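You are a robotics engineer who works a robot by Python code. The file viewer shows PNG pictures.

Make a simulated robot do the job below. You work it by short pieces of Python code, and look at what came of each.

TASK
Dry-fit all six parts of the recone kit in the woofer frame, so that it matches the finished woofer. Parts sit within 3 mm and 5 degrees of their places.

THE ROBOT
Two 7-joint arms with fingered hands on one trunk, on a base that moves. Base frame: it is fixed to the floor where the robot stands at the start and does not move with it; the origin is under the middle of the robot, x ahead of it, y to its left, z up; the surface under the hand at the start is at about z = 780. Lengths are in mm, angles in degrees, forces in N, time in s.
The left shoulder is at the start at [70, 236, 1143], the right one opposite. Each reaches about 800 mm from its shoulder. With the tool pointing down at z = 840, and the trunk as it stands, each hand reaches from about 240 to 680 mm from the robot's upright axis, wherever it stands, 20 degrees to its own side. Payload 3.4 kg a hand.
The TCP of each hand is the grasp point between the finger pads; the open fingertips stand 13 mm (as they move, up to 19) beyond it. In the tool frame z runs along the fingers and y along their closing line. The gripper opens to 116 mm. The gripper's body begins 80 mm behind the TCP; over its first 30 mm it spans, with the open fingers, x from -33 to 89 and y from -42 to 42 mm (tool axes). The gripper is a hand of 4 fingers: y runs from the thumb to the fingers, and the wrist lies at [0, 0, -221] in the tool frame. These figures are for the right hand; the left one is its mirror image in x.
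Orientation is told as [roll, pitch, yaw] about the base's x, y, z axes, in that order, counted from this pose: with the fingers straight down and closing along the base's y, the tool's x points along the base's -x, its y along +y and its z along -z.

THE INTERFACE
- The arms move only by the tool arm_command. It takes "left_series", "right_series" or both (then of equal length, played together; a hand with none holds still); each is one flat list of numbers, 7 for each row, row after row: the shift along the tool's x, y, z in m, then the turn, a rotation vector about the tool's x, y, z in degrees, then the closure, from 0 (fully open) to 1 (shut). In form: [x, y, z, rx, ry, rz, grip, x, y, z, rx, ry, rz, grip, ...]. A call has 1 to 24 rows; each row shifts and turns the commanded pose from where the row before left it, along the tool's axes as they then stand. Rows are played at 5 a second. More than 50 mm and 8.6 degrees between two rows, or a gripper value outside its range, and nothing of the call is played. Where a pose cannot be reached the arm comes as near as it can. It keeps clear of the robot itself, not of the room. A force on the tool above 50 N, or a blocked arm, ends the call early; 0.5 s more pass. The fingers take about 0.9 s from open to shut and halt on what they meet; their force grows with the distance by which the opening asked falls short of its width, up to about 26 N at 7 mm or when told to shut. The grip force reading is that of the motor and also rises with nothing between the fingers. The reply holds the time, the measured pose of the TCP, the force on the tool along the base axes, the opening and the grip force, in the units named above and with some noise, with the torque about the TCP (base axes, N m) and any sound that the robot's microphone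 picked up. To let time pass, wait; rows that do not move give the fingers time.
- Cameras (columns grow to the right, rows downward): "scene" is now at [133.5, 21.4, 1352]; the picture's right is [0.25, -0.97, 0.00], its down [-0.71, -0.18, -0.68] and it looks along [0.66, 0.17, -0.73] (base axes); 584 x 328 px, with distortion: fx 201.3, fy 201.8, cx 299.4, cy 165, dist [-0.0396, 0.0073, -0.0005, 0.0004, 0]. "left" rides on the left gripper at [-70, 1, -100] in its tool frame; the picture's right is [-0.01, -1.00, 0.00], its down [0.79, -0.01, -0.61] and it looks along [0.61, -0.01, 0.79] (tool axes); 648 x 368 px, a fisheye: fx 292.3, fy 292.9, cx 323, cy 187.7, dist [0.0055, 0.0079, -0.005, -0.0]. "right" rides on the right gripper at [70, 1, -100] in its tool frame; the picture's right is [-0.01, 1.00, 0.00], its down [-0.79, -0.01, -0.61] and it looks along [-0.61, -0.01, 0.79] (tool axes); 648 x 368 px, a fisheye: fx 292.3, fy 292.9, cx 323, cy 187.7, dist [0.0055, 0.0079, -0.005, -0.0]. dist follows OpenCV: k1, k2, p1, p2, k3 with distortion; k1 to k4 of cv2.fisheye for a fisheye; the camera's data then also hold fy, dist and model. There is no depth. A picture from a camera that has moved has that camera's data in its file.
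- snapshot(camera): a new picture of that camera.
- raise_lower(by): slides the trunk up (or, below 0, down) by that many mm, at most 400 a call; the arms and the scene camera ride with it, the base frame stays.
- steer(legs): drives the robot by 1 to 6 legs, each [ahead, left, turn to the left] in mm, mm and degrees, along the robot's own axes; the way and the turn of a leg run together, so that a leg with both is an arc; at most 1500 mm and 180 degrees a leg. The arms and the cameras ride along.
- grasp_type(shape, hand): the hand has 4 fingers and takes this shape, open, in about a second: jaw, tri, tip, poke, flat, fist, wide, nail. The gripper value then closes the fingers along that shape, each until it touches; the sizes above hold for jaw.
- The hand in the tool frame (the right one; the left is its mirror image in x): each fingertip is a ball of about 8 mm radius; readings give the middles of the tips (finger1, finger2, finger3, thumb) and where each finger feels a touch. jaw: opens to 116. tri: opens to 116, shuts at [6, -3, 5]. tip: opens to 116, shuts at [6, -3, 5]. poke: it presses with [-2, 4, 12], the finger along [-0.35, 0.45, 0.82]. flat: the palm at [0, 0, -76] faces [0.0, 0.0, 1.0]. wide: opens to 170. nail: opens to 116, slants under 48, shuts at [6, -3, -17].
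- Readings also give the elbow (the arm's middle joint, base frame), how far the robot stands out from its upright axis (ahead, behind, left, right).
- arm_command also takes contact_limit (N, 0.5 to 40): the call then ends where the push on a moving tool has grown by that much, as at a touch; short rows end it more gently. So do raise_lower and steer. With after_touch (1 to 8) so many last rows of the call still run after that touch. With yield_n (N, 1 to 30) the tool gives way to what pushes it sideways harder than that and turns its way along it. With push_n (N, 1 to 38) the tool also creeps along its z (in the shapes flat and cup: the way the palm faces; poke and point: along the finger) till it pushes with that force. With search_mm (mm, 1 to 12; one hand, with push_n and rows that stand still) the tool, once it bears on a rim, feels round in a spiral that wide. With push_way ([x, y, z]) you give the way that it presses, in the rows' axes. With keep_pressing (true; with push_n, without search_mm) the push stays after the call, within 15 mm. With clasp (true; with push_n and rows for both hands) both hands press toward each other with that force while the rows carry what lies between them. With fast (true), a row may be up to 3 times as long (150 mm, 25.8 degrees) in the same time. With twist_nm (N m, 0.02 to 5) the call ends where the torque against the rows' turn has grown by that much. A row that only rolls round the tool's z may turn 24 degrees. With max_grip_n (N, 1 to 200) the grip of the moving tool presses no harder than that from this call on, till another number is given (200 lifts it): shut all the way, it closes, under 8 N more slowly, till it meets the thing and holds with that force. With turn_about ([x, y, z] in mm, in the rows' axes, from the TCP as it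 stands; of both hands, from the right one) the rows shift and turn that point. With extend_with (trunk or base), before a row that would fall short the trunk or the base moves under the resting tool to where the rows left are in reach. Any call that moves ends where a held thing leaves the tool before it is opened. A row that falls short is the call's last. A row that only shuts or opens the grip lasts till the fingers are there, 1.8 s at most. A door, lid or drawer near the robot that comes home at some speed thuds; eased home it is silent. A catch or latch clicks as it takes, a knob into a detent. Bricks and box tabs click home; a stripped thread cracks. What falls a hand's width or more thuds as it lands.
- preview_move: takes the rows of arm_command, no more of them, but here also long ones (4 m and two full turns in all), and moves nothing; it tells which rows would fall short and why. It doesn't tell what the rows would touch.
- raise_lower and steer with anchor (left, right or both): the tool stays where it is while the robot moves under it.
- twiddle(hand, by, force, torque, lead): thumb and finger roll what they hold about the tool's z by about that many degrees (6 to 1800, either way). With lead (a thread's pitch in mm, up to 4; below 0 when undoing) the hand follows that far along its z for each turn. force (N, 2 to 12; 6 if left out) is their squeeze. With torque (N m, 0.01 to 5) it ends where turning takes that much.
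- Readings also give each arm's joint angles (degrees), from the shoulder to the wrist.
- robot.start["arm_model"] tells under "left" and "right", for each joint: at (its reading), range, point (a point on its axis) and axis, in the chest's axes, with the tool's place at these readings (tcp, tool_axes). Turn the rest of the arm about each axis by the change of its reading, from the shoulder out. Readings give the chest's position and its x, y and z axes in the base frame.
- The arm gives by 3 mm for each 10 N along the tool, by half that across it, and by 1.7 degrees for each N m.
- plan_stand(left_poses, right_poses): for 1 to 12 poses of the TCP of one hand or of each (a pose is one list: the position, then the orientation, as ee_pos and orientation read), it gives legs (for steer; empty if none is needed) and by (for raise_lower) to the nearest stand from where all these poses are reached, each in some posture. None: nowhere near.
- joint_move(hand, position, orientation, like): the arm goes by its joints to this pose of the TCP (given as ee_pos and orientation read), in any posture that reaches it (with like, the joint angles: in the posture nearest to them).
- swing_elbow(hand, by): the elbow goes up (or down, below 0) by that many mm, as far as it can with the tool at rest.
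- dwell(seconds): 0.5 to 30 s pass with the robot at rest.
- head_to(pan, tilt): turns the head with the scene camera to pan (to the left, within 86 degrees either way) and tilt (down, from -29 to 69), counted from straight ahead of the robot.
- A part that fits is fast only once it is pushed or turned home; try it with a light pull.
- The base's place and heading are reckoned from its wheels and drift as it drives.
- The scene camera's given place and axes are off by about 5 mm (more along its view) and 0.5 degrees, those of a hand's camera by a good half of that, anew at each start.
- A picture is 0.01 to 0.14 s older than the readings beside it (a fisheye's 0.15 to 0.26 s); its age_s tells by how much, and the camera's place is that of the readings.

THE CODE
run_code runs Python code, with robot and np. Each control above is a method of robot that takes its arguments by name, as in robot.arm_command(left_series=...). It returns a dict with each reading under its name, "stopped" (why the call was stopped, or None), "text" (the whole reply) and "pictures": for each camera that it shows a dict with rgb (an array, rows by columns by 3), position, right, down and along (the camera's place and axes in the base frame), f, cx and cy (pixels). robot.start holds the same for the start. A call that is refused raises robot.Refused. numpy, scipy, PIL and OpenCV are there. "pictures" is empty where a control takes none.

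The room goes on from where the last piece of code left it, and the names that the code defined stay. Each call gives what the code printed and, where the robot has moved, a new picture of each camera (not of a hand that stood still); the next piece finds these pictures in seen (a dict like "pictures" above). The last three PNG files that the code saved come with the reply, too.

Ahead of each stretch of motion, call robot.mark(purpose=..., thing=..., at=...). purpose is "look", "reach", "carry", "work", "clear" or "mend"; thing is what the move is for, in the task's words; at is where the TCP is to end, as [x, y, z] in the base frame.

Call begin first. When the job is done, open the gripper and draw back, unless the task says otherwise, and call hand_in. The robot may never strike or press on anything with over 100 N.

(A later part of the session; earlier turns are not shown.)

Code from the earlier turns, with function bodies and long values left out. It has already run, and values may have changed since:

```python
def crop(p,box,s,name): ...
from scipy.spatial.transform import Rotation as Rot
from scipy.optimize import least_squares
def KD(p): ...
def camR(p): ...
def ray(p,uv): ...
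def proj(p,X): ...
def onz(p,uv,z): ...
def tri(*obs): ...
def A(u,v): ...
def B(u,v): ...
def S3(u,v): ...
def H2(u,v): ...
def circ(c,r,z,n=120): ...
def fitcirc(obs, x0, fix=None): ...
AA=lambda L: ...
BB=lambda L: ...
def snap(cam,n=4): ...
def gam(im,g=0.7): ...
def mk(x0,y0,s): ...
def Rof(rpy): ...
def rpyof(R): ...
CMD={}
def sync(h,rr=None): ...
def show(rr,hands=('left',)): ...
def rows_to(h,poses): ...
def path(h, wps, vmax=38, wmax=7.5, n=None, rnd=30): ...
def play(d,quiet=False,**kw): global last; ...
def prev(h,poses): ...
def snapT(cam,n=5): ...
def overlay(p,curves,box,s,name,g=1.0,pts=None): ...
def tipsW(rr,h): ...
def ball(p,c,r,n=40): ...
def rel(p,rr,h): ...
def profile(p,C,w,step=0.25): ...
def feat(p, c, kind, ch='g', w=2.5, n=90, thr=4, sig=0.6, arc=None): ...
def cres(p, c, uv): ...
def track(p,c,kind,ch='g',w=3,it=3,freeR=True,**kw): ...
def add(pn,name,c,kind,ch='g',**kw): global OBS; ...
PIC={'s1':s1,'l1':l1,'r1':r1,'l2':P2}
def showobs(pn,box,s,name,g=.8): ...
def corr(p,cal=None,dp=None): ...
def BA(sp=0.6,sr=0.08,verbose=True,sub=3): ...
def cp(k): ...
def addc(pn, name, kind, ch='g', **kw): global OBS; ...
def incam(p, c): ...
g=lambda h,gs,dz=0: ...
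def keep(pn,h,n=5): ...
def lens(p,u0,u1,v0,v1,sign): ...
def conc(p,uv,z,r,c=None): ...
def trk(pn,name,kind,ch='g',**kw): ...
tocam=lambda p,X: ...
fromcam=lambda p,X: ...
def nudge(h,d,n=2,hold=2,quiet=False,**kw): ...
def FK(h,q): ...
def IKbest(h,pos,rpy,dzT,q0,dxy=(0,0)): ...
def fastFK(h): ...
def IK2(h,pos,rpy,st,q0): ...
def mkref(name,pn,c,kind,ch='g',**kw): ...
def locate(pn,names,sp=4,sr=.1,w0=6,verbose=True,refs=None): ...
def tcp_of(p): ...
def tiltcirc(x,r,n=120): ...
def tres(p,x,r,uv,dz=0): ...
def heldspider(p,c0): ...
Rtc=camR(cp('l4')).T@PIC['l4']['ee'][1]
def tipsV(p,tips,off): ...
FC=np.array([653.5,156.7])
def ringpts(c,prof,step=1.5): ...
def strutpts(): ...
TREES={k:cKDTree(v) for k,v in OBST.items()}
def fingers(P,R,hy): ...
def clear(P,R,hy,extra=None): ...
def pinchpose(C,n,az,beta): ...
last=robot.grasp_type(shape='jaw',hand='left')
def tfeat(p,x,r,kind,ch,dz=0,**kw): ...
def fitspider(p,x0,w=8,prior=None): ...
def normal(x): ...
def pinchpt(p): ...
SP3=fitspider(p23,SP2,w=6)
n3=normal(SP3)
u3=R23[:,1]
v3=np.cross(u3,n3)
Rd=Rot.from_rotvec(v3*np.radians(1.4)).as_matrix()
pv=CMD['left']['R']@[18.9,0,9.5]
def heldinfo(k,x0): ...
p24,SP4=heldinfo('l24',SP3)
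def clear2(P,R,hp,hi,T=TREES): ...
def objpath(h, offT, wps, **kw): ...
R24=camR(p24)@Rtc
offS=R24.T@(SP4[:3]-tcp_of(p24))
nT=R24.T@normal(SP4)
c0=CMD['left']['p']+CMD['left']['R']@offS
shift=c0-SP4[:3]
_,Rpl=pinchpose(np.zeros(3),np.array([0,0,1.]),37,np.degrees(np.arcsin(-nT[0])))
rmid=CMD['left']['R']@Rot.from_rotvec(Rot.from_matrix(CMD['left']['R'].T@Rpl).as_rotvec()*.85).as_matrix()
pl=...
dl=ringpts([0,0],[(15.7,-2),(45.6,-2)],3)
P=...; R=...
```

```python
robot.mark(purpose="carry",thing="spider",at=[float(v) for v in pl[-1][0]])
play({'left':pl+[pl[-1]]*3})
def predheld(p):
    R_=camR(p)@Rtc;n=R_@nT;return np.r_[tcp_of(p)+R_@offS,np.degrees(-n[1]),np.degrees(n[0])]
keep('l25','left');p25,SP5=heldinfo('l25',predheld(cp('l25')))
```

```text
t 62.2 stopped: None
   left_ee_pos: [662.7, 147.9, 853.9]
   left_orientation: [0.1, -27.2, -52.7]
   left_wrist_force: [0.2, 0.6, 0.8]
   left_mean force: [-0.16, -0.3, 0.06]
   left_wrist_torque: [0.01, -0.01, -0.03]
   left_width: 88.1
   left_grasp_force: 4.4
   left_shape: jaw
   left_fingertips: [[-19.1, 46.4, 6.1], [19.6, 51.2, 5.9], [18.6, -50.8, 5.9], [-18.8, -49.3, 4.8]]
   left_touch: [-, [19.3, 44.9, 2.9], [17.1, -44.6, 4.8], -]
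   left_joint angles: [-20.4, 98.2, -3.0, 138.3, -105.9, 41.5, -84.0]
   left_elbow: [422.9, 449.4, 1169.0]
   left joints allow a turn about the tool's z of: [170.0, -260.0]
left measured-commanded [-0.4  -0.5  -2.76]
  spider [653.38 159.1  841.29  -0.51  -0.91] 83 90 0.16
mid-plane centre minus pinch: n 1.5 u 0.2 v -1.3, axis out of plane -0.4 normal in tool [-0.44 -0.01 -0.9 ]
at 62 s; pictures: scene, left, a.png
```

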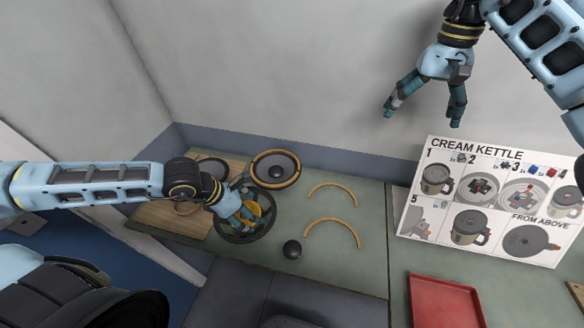

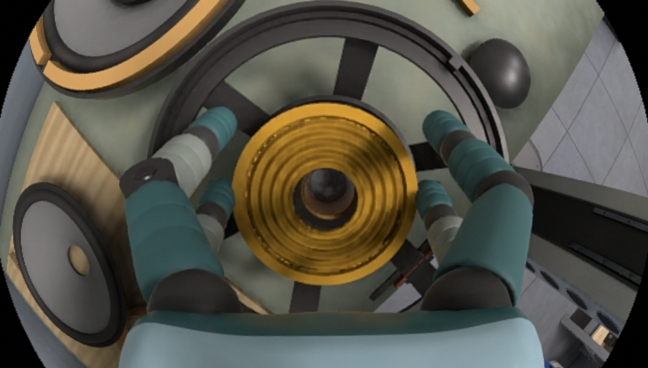

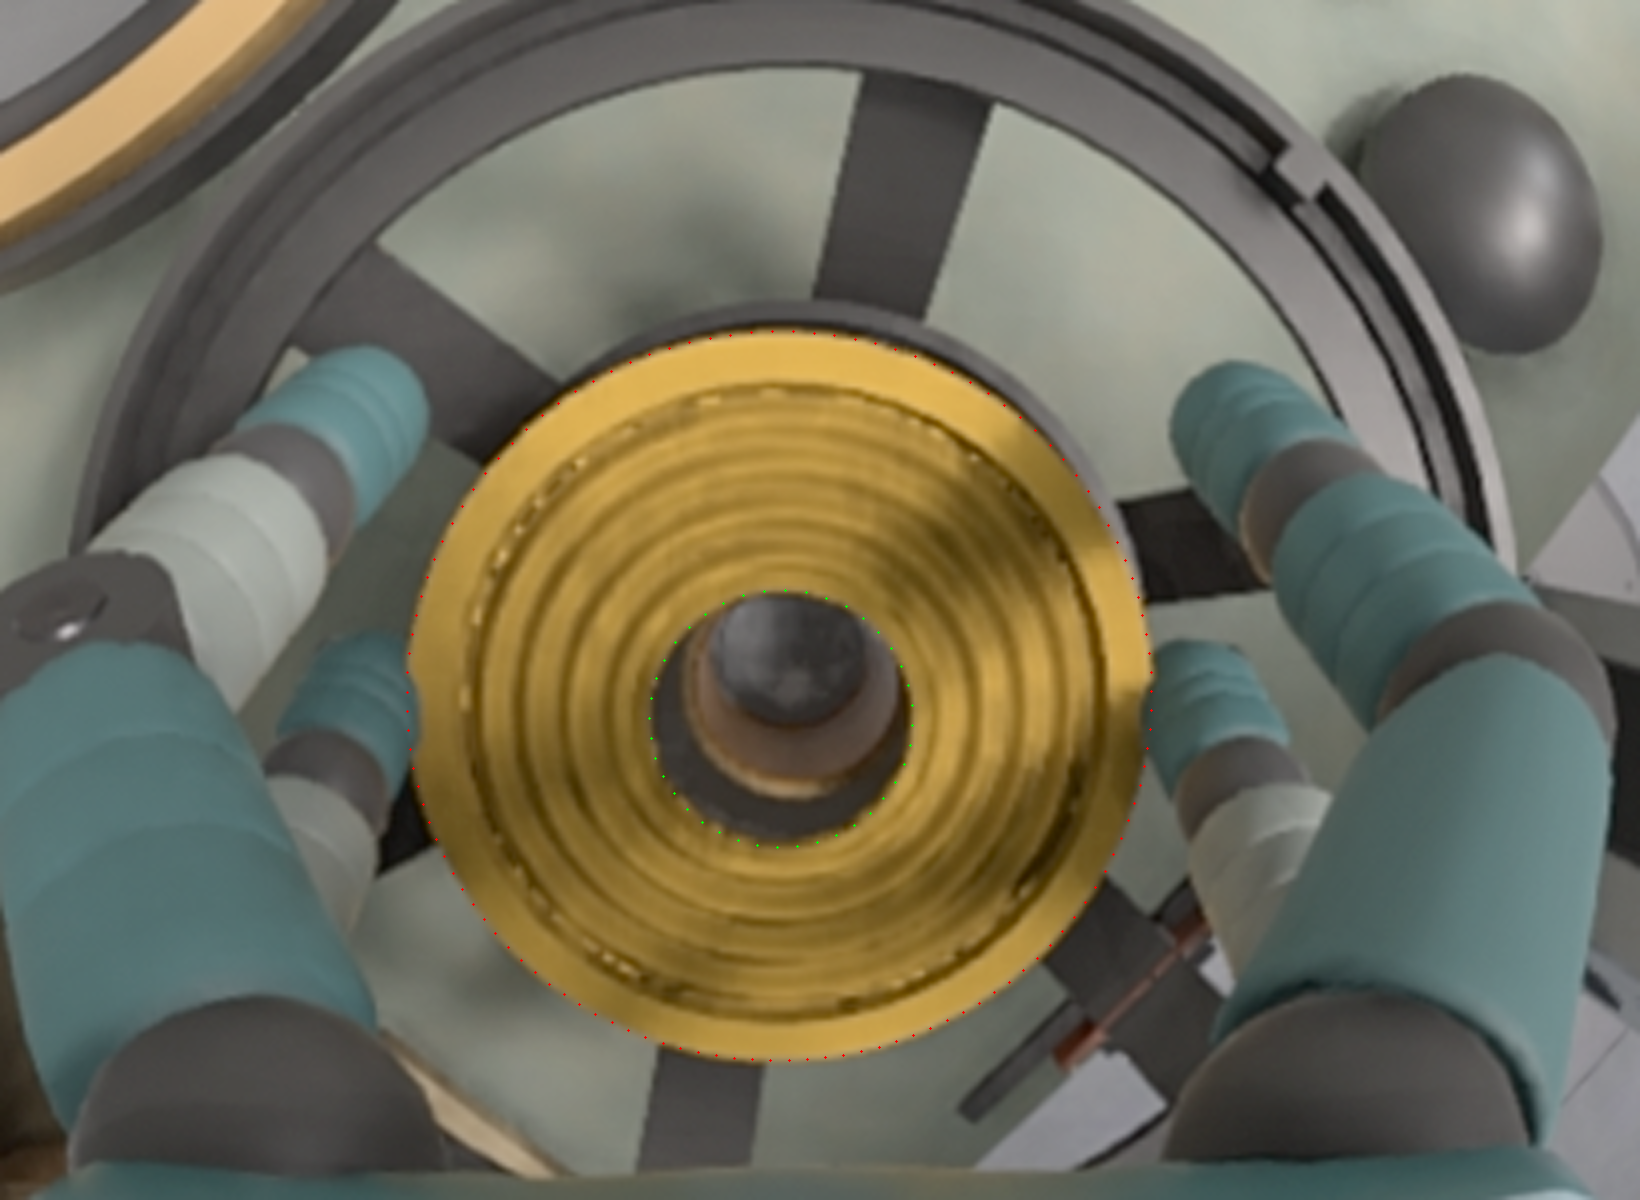

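```python
def rimfix(p,arcs,w=6):
    # the frame's offset in this picture's own frame, from the rim's inner edge
    x=np.array([*FC,847.,73.0])
    for it in range(3):
        uv=feat(p,x,'dn','g',w=w if it==0 else 2,thr=8,arc=arcs,n=180)
        s=least_squares(lambda y:np.r_[cres(p,np.r_[y,73.0],uv),(y[2]-847)*.1],x[:3],loss='cauchy',f_scale=.4);x[:3]=s.x
    print('  rim',x,len(uv),np.median(np.abs(s.fun)).round(2));return x
for k,arcs in[('l14',[(0,360)]),('l22',[(-170,50)]),('l25',[(-120,10)])]:
    rimfix(corr(PIC[k]),arcs)
p=corr(PIC['l14']);print(track(p,[653,159,828,14.1],'br','r',w=5,sig=1.3,thr=1.5)[0],track(p,[653,159,828,15.1],'dn','y',w=4)[0])
f=mk(130,20,4)
uv=np.array(f([(683,680),(690,725),(715,765),(755,792),(795,798),(835,790),(870,768),(900,735)]))
for z in[827,828.5,830]:print(z,fitcirc([(p25,uv)],[654,157,z,15.1],fix={2:z,3:15.1}))
uv=np.array(f([(712,650),(725,695),(790,727),(850,703),(868,660),(745,598)]))
print('pole',fitcirc([(p25,uv)],[654,157,804.5,11],fix={2:804.5}))
crop(gam(p25['rgb'],.5),(285,160,365,240),12,'a.png')
```

```text
rim [653.8  157.43 846.13  73.  ] 92 0.13
  rim [655.93 158.72 845.95  73.  ] 56 0.08
  rim [653.39 155.77 847.2   73.  ] 52 0.06
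[653.49 156.65 828.    14.09] [653.62 156.74 828.    15.14]
827 (array([652.59, 156.44, 827.  ,  15.1 ]), np.float64(0.3363106165713401))
828.5 (array([652.87, 156.05, 828.5 ,  15.1 ]), np.float64(0.4117751504119551))
830 (array([653.14, 155.67, 830.  ,  15.1 ]), np.float64(0.5037630334360931))
pole (array([653.07, 156.37, 804.5 ,  11.39]), np.float64(0.5347376683674069))
at 62 s; pictures: a.png
```

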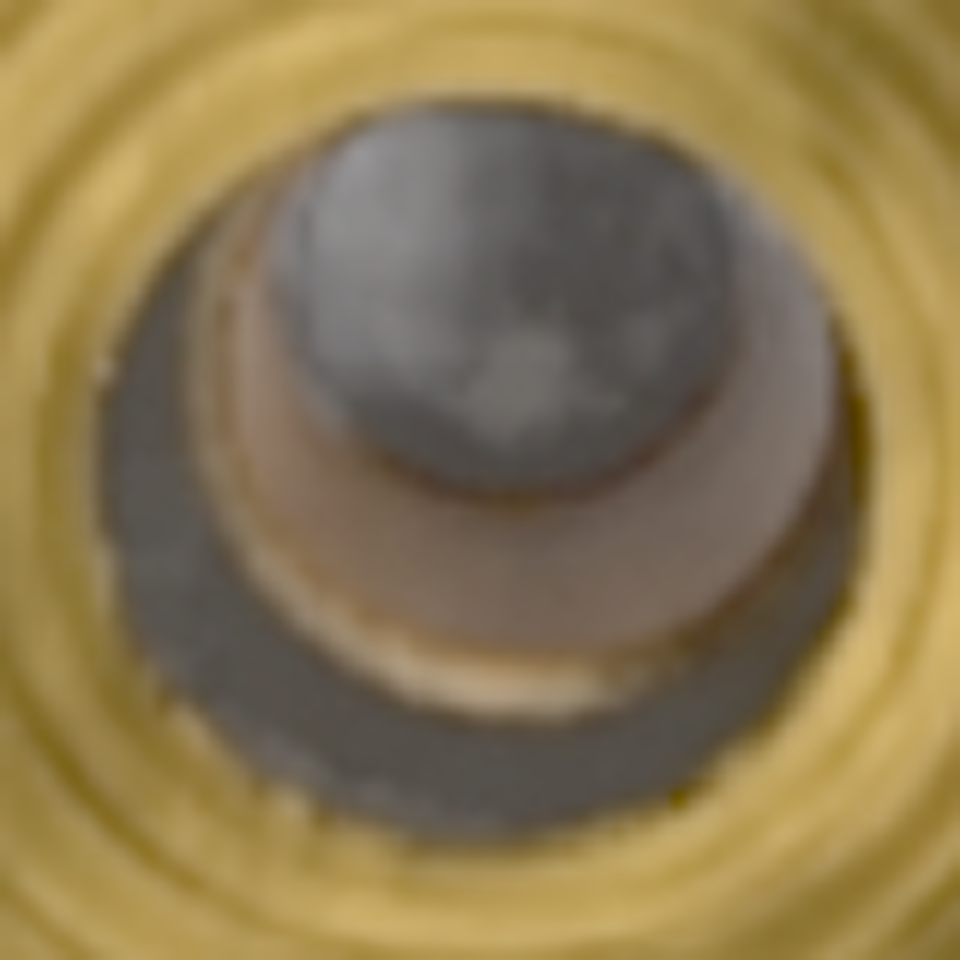

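```python
R25=camR(p25)@Rtc;offS=R25.T@(SP5[:3]-tcp_of(p25));nT=R25.T@normal(SP5)
nudge('left',[-0.4,-3.2,-7.8],n=3,hold=4,contact_limit=2)
keep('l26','left');p26,SP6=heldinfo('l26',predheld(cp('l26')))
rm=rimfix(p26,[(-120,10)]);zc_=rm[2]-18.1
cin,uv,e=track(p26,[rm[0]-.3,rm[1],zc_,13.1],'up','y',w=3,thr=2,freeR=False);print('coil inner',cin,len(uv),e)
overlay(p26,[circ(rm,13.1,zc_,40),circ(rm,15.1,zc_,40)],(285,160,365,240),12,'a.png',.5)
```

```text
t 63.8 stopped: None
   left_ee_pos: [662.8, 144.4, 847.6]
   left_orientation: [0.1, -27.2, -52.7]
   left_wrist_force: [0.3, 0.7, 0.5]
   left_mean force: [0.21, -0.13, 0.03]
   left_wrist_torque: [0.03, -0.02, 0.01]
   left_width: 88.1
   left_grasp_force: 3.8
   left_shape: jaw
   left_fingertips: [[-19.1, 46.4, 6.1], [19.6, 51.2, 5.9], [18.6, -50.8, 5.9], [-18.8, -49.3, 4.8]]
   left_touch: [-, [18.7, 45.3, 3.0], [17.7, -45.6, 5.0], -]
   left_joint angles: [-29.8, 98.9, 4.7, 138.0, -108.5, 40.4, -81.7]
   left_elbow: [427.8, 447.2, 1171.2]
   left joints allow a turn about the tool's z of: [170.0, -250.0]
left measured-commanded [ 0.1  -0.8  -1.26]
  spider [651.81 154.82 833.8   -0.9   -1.11] 82 69 0.12
mid-plane centre minus pinch: n 1.8 u 0.3 v -1.3, axis out of plane -0.3 normal in tool [-0.43 -0.01 -0.9 ]
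  rim [652.97 155.36 846.72  73.  ] 52 0.07
coil inner [652.88 155.74 828.62  13.1 ] 46 0.3646346600230166
at 64 s; pictures: scene, left, a.png
```

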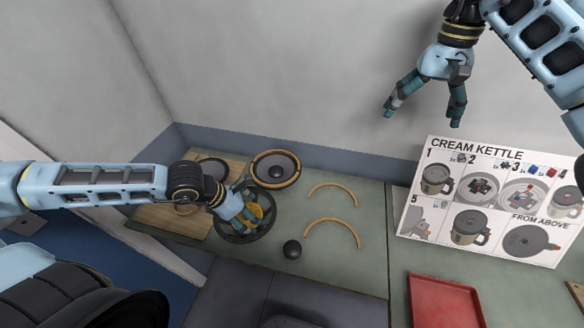

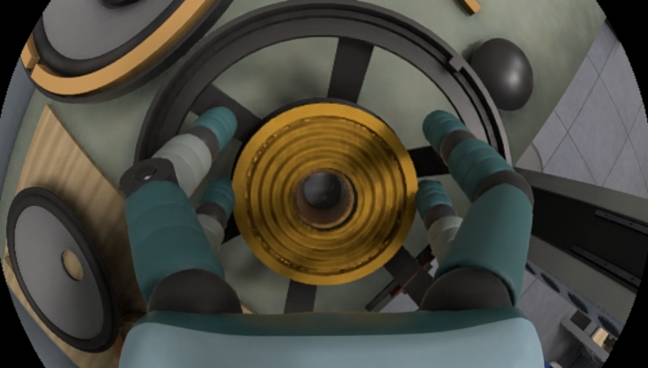

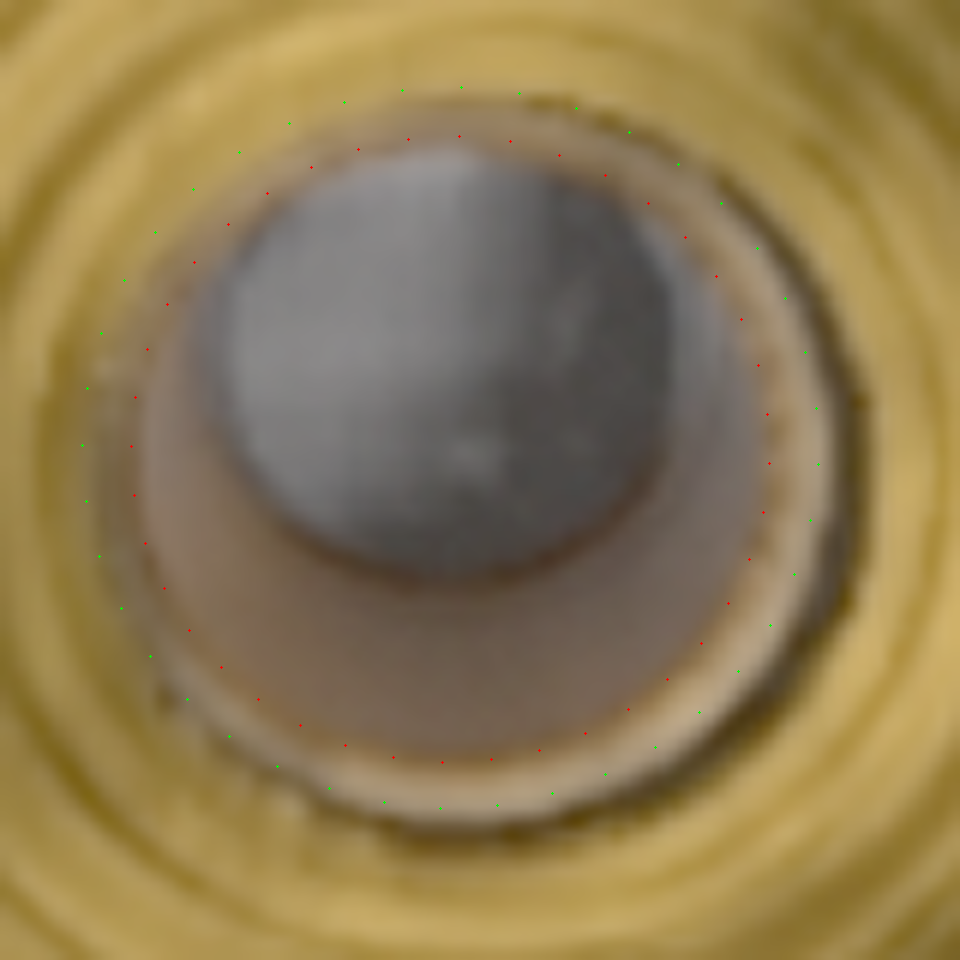

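```python
p=CMD['left']['p'].copy();R=CMD['left']['R'];gg=CMD['left']['g']
pl=[(p+[0.7,0.6,-0.5],R,gg),(p+[0.7,0.6,-1.0],R,gg)]+[(p+[0.7,0.6,-z],R,gg) for z in(2.5,4,5.5,7,8,8,8,8)]
play({'left':pl},contact_limit=1.8)
keep('l27','left');p27,SP7=heldinfo('l27',predheld(cp('l27')))
rm=rimfix(p27,[(-120,10)]);zc_=rm[2]-18.1;print('spider top minus coil top',SP7[2]-zc_)
overlay(p27,[circ(rm,13.1,zc_,40),circ(rm,15.1,zc_,40)],(285,160,365,240),12,'b.png',.5)
```

```text
t 66.0 stopped: stopped in row 8 (left hand): the force on the tool changed by as much as was asked; the commanded pose now lies on the row's line, as far along as the tool got
   left_ee_pos: [663.3, 145.8, 841.8]
   left_orientation: [0.1, -27.1, -52.7]
   left_wrist_force: [0.2, 0.2, 1.3]
   left_wrist_torque: [-0.01, 0.01, -0.01]
   left_width: 88.1
   left_grasp_force: 3.5
   left_shape: jaw
   left_fingertips: [[-19.1, 46.4, 6.1], [19.1, 52.5, 6.2], [18.6, -50.8, 5.9], [-18.8, -49.3, 4.8]]
   left_touch: [-, [19.3, 45.5, 3.9], [19.1, -45.7, 6.8], -]
   left_joint angles: [-32.9, 100.3, 6.4, 137.1, -109.0, 38.5, -81.0]
   left_elbow: [436.1, 446.0, 1174.1]
   left joints allow a turn about the tool's z of: [160.0, -250.0]
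   stopped in row 8 (left hand): the force on the tool changed by as much as was asked; the commanded pose now lies on the row's line, as far along as the tool got
left measured-commanded [-0.1  -0.    0.94]
  spider [654.47 155.17 829.68  -0.57  -1.24] 82 43 0.16
mid-plane centre minus pinch: n 1.7 u 0.2 v -1.3, axis out of plane -0.6 normal in tool [-0.44 -0.01 -0.9 ]
  rim [654.19 154.96 848.51  73.  ] 53 0.06
spider top minus coil top -0.7221196023174343
at 66 s; pictures: scene, left, a.png, b.png
```

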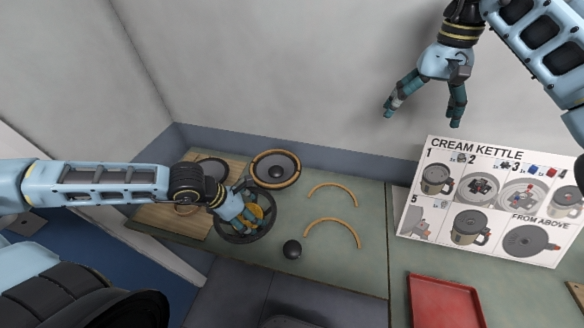

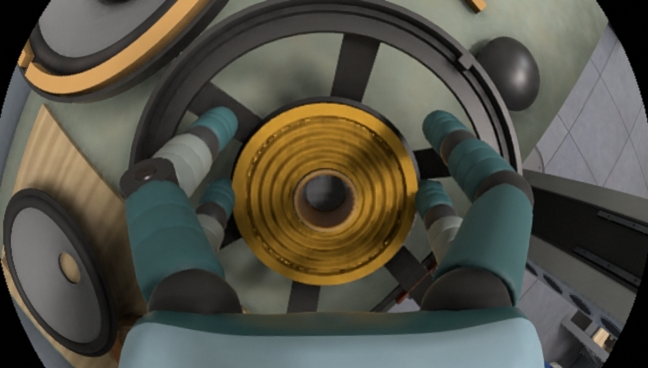

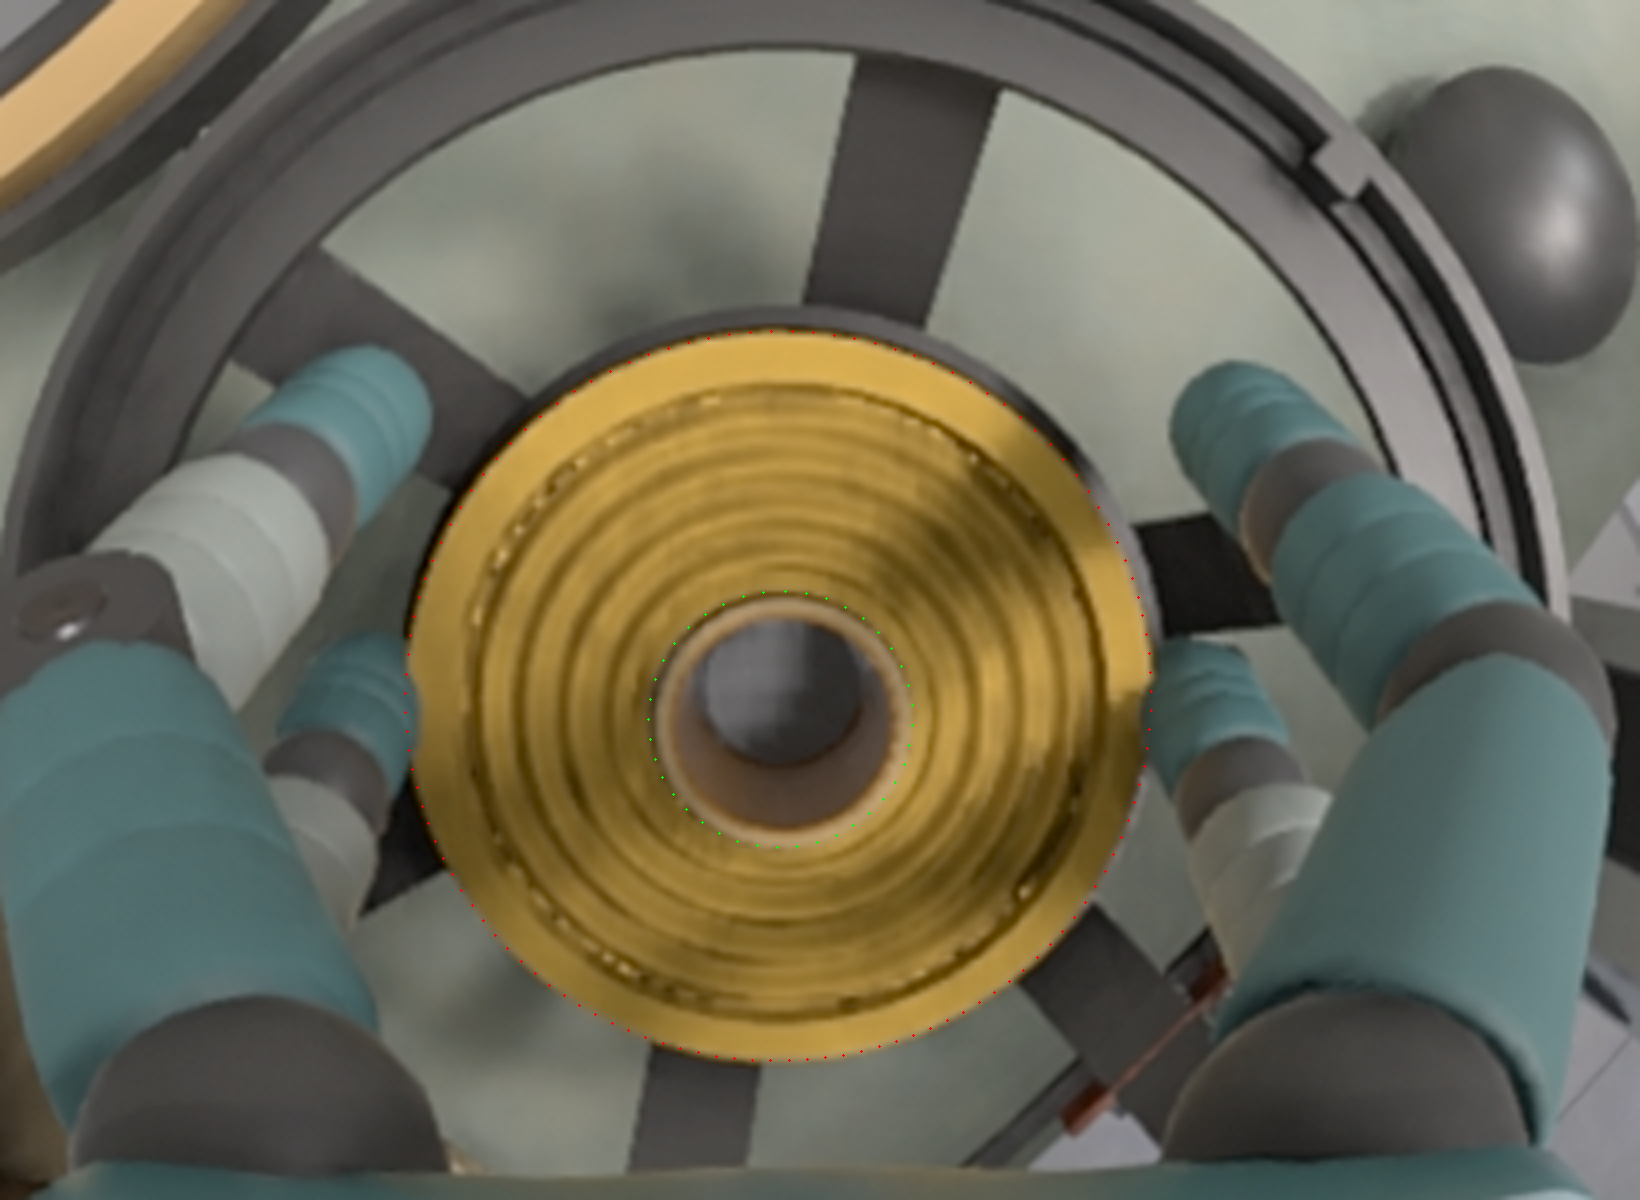

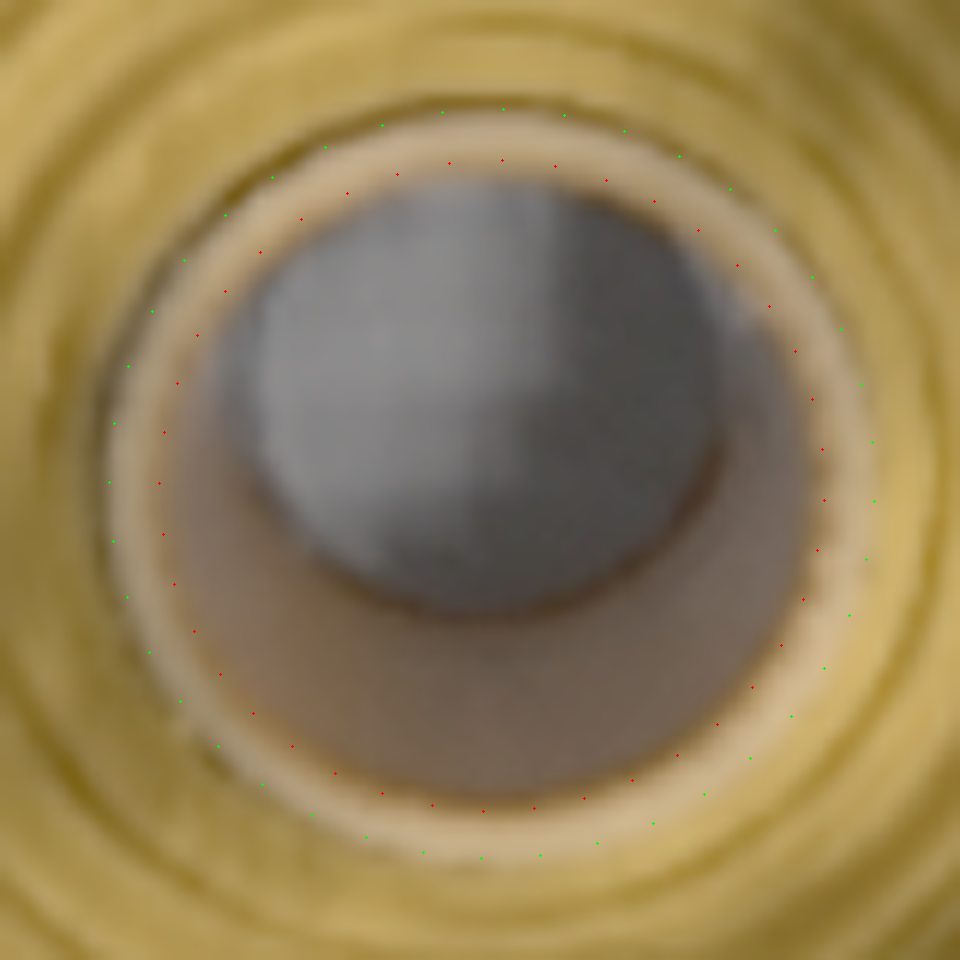

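```python
sync('left');CMD['left']['g']=0.275
robot.mark(purpose="clear",thing="spider",at=[660,160,905])
p=CMD['left']['p'].copy();R=CMD['left']['R'].copy()
pl=[(p,R,0.165),(p+[0,0,0.5],R,0.165),(p+[0,0,2],R,0.165)]
save=dict(CMD['left']);CMD['left']=dict(p=p+[0,0,2],R=R,g=0.165)
pl+=path('left',[(p+[0,0,35],None,0.16),([665,175,915],[0,0,-40],0.0)],vmax=28,rnd=15);CMD['left']=save
prev('left',pl)
play({'left':pl+[pl[-1]]*2},max_grip_n=20)
keep('l28','left');crop(gam(PIC['l28']['rgb'],.6),(130,0,540,260),4,'a.png')
```

```text
every row is in reach
left fingertips at the last pose, as now bent (base frame): [[709.0, 198.0, 909.0], [684.0, 227.0, 909.0], [617.0, 148.0, 909.0], [648.0, 125.0, 910.0]]
t 69.7 stopped: None
   left_ee_pos: [664.4, 174.9, 915.3]
   left_orientation: [0.0, -0.2, -40.1]
   left_wrist_force: [-0.5, 0.1, 0.4]
   left_mean force: [0.19, 0.8, -4.23]
   left_wrist_torque: [0.02, 0.0, 0.02]
   left_width: 114.5
   left_grasp_force: 0.1
   left_shape: jaw
   left_fingertips: [[-18.5, 66.0, 4.5], [18.4, 66.9, 4.4], [18.7, -66.2, 4.5], [-19.4, -68.5, 2.7]]
   left_joint angles: [-32.2, 125.6, 24.0, 129.0, -73.8, 61.6, -73.0]
   left_elbow: [488.3, 386.9, 1278.7]
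   left joints allow a turn about the tool's z of: [100.0, -250.0]
left measured-commanded [-0.6 -0.1  0.3]
at 70 s; pictures: scene, left, a.png
```

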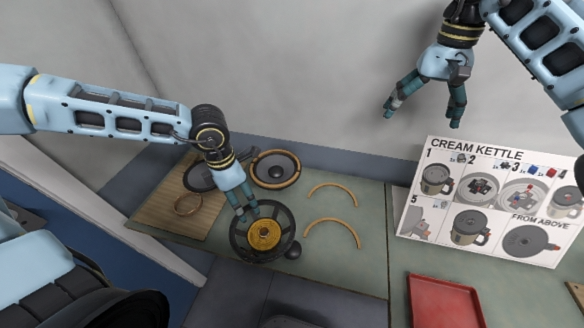

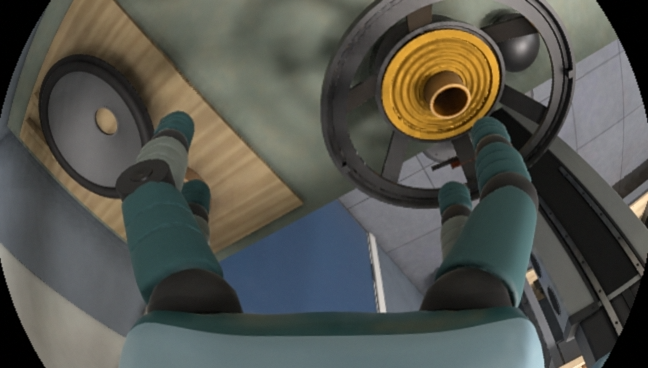

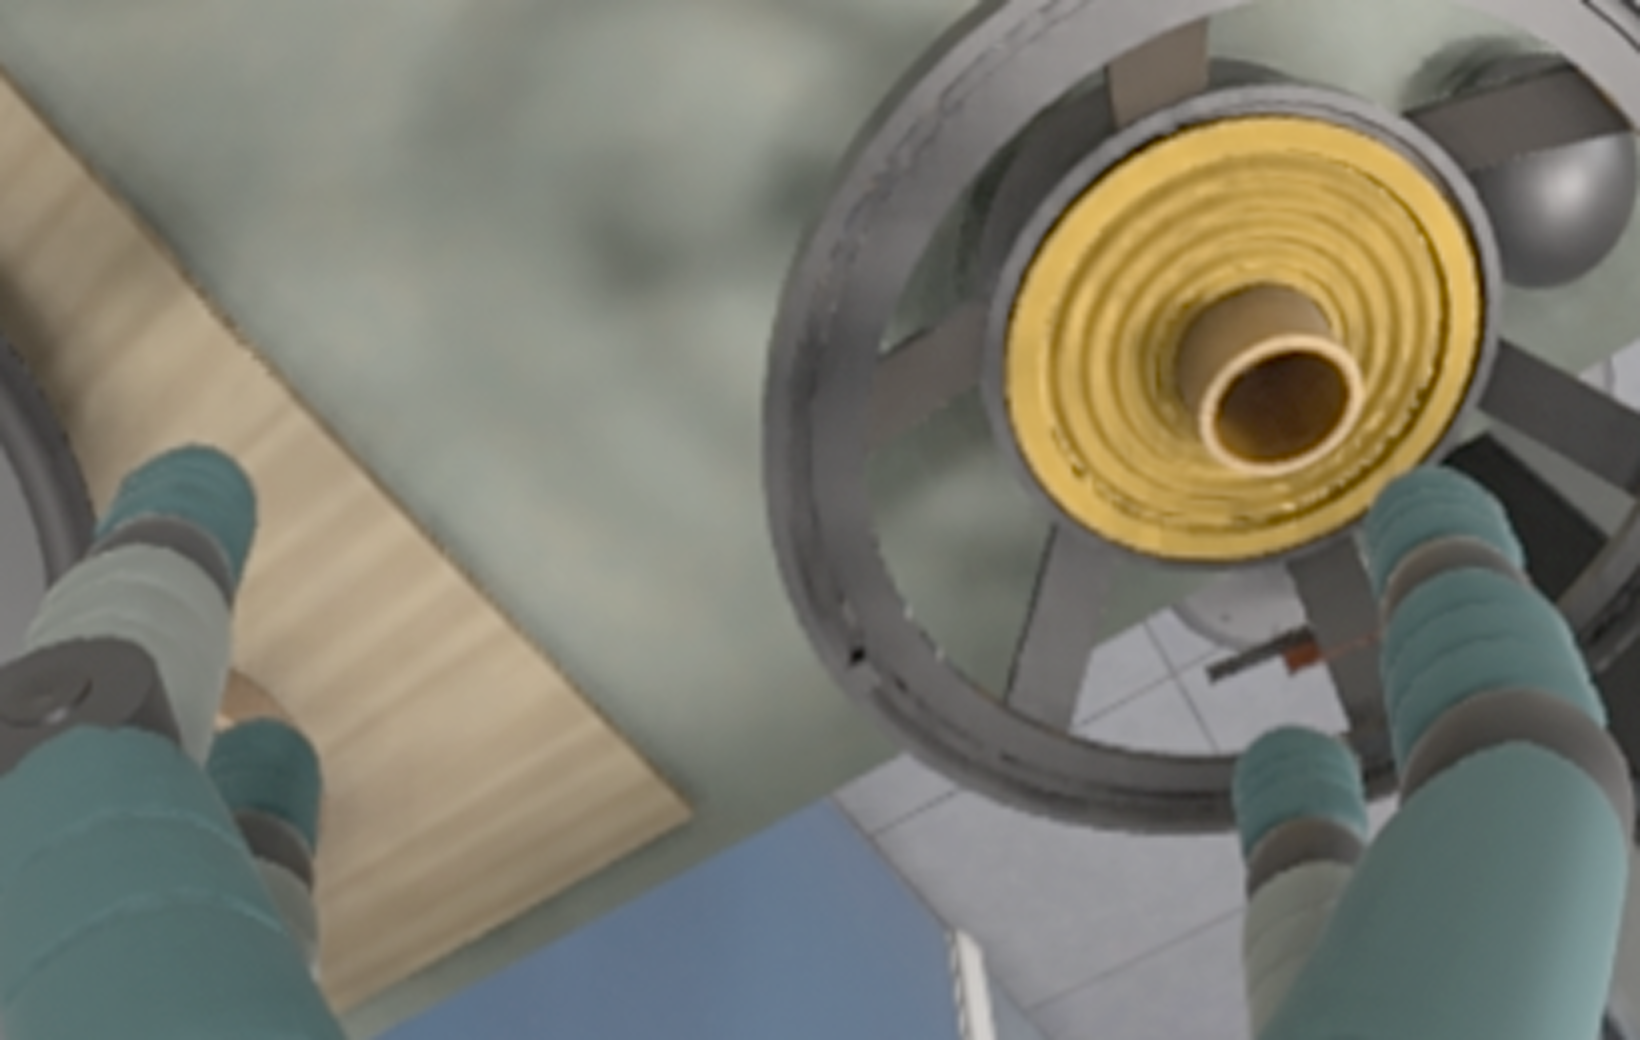

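```python
print(last['text'])
last=robot.dwell(seconds=1.0);show(last)
keep('l28','left');crop(gam(PIC['l28']['rgb'],.6),(240,0,648,260),4,'a.png')
PIC['s4']=snapT('scene',8)[0]
crop(gam(PIC['s4']['rgb'],.7),(180,140,340,290),7,'b.png')
```

```text
time: 69.7
left_ee_pos: [664.4, 174.9, 915.3]
left_orientation: [0.0, -0.2, -40.1]
left_wrist_force: [-0.5, 0.1, 0.4]
left_mean force: [0.19, 0.8, -4.23]
left_wrist_torque: [0.02, 0.0, 0.02]
left_width: 114.5
left_grasp_force: 0.1
left_shape: jaw
left_fingertips: [[-18.5, 66.0, 4.5], [18.4, 66.9, 4.4], [18.7, -66.2, 4.5], [-19.4, -68.5, 2.7]]
left_joint angles: [-32.2, 125.6, 24.0, 129.0, -73.8, 61.6, -73.0]
left_elbow: [488.3, 386.9, 1278.7]
right_ee_pos: [808.8, -227.4, 1121.4]
right_orientation: [-0.2, 0.0, -4.9]
right_wrist_force: [0.0, -0.2, -0.1]
right_mean force: [0.03, -0.11, 0.01]
right_wrist_torque: [0.04, -0.01, 0.01]
right_width: 116.0
right_grasp_force: 0.0
right_shape: jaw
right_fingertips: [[19.5, 66.6, 5.2], [-19.3, 65.5, 4.1], [-19.5, -66.5, 5.6], [19.1, -65.6, 4.4]]
right_joint angles: [103.3, 18.9, -72.4, 59.4, -90.0, 115.1, 132.6]
right_elbow: [570.7, -371.9, 1216.6]
left joints allow a turn about the tool's z of: [100.0, -250.0]
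trunk travel left (down, up): [-651.0, 289.0]
robot x, y, heading: [268.9, -46.3, -5.0]
stands out: [604.0, 263.0, 530.0, 372.0]
chest position: [272.5, -46.0, 1146.4]
chest axes: [[0.9963, -0.0861, -0.0029], [0.0861, 0.9963, -0.0008], [0.0029, 0.0005, 1.0]]
head pan, tilt: [14.3, 47.0]
t 70.7 stopped: None
   left_ee_pos: [664.1, 174.9, 915.2]
   left_orientation: [-0.1, -0.2, -40.1]
   left_wrist_force: [0.1, -0.1, 0.0]
   left_mean force: [0.0, 0.03, 0.06]
   left_wrist_torque: [0.0, 0.03, -0.02]
   left_width: 114.1
   left_grasp_force: 0.1
   left_shape: jaw
   left_fingertips: [[-18.5, 66.0, 4.5], [18.4, 66.9, 4.4], [18.7, -66.2, 4.5], [-19.2, -66.0, 4.7]]
   left_joint angles: [-32.2, 125.5, 23.9, 129.0, -73.7, 61.6, -73.1]
   left_elbow: [488.3, 386.9, 1278.7]
at 71 s; pictures: scene, a.png, b.png
```

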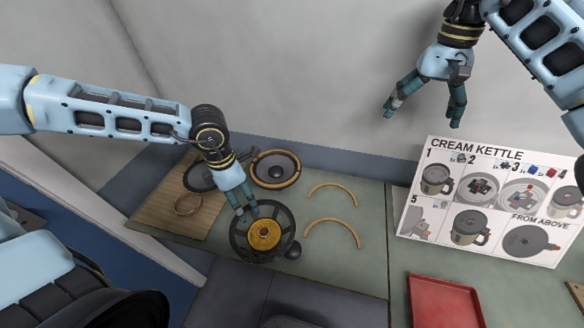

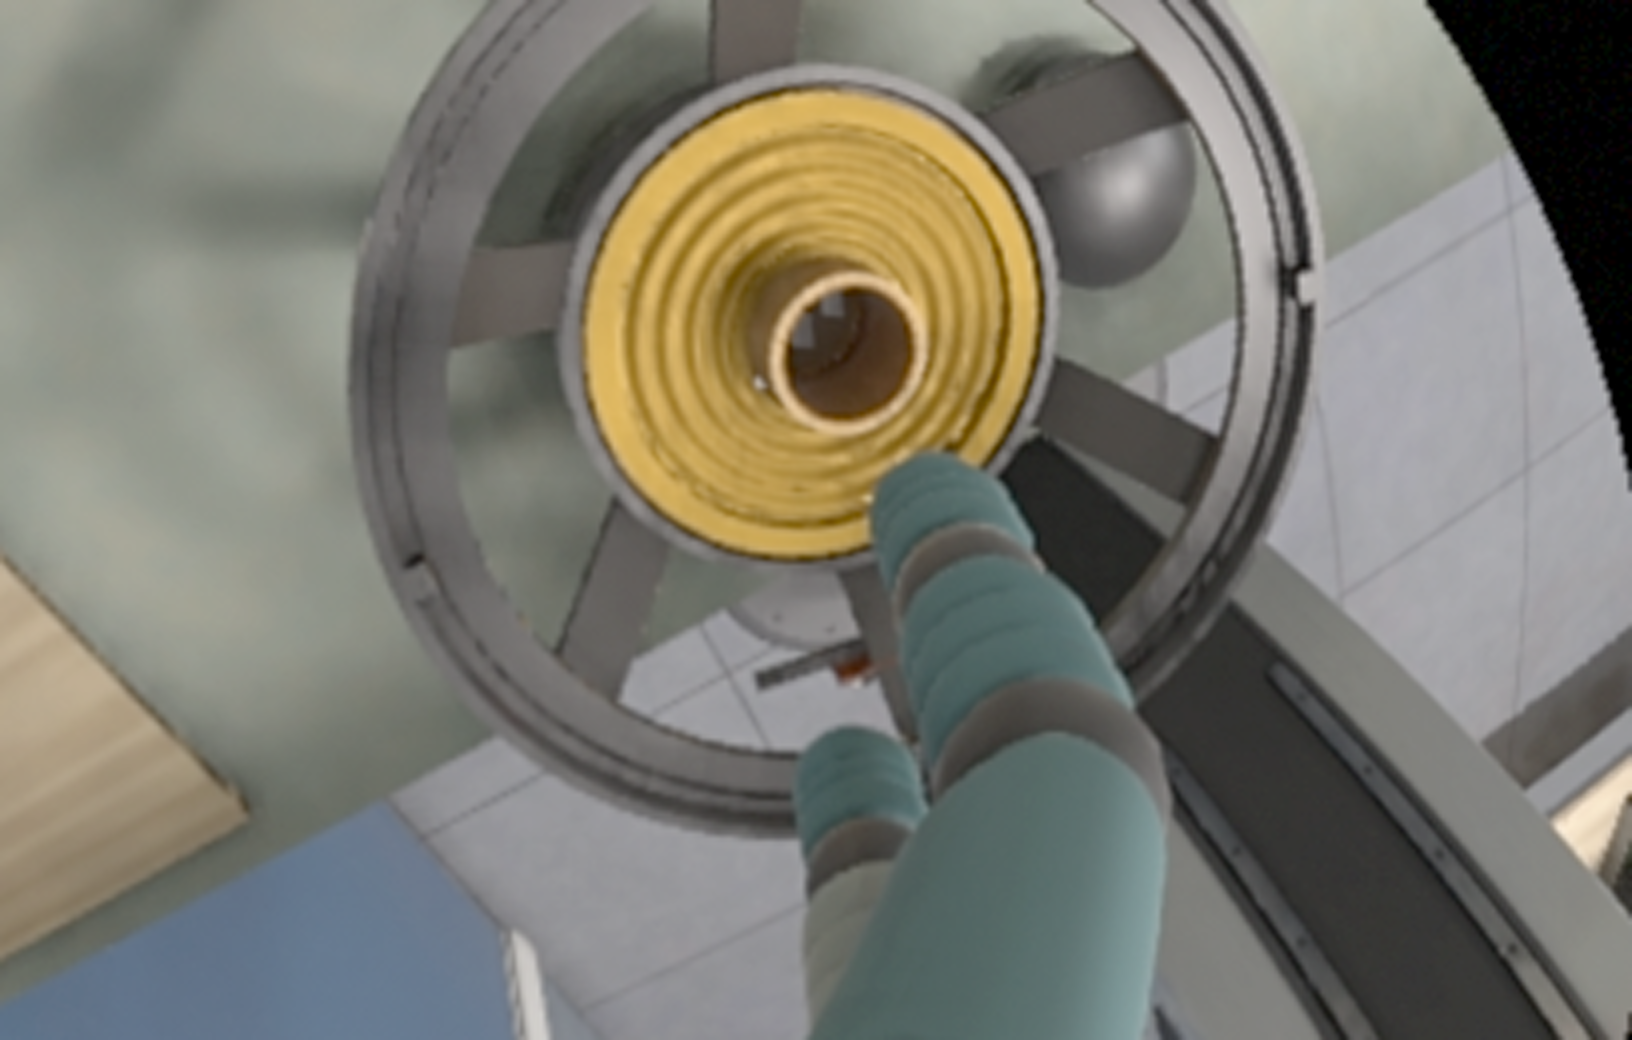

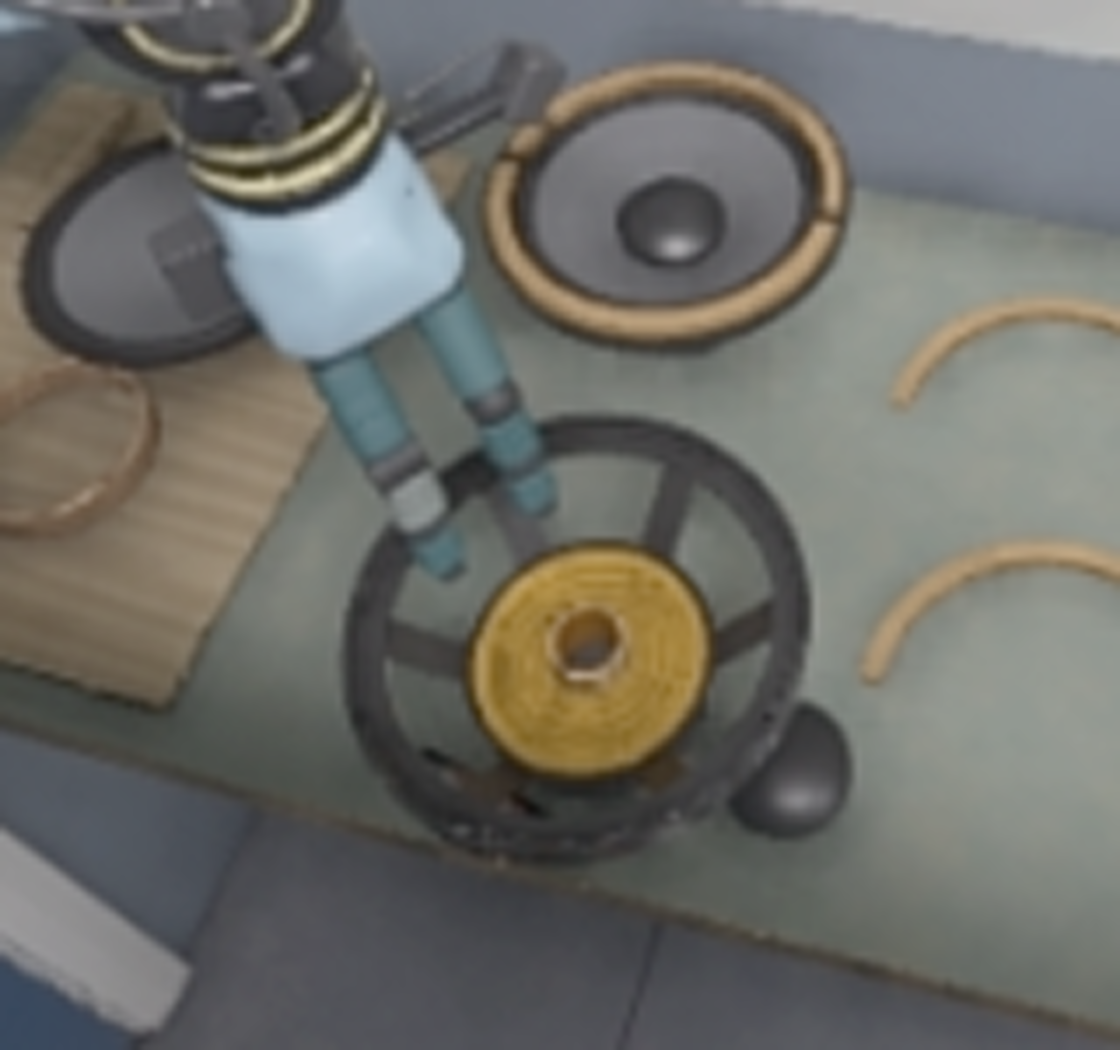

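```python
sync('left');CMD['left']['g']=0.
p28=cp('l28');f=mk(240,0,4)
x0,e=fitcirc([(p28,f([(585,320),(820,88),(1040,290),(800,560),(650,150),(640,480)]))],[610,100,817,45.6],fix={3:45.62});print('spider by hand',x0,e)
SP8=fitspider(p28,[*x0[:3],0,0],w=3)
FCn=SP8[:2].copy()
def rimfix(p,arcs,w=6,c=None):
    x=np.array([*(FC if c is None else c),847.,73.0])
    for it in range(3):
        uv=feat(p,x,'dn','g',w=w if it==0 else 2,thr=8,arc=arcs,n=180)
        s=least_squares(lambda y:np.r_[cres(p,np.r_[y,73.0],uv),(y[2]-847)*.1],x[:3],loss='cauchy',f_scale=.4);x[:3]=s.x
    print('  rim',x,len(uv),np.median(np.abs(s.fun)).round(2));return x
rm=rimfix(p28,[(0,360)],c=FCn)
cT,uv,e=track(p28,[*FCn,rm[2]-18.1,14.1],'br','g',w=4,sig=1.3,thr=1.5);print('coil top',cT,e)
pins=onz(p28,f([(423,583),(1305,286)]),rm[2]+9);print(pins,np.degrees(np.arctan2(*(pins[0]-pins[1])[1::-1])))
print('moved by',rm[:2]-FC,np.linalg.norm(rm[:2]-FC))
crop(gam(PIC['l25']['rgb'],.6),(400,20,540,130),10,'a.png')
crop(gam(PIC['l2']['rgb'],.6),(510,70,648,270),7,'b.png')
```

```text
spider by hand [618.96  95.75 820.41  45.62] 1.3153409754475343
  spider [616.96  95.95 817.55  -0.62   0.05] 82 32 0.1
  rim [616.98  95.47 846.17  73.  ] 56 0.11
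coil top [616.77  95.3  828.07  14.11] 0.11186055851751504
[[640.26 175.14 855.17]
 [593.68  15.9  855.17]] 73.6930764680592
moved by [-36.52 -61.23] 71.29302648735869
at 71 s; pictures: a.png, b.png
```

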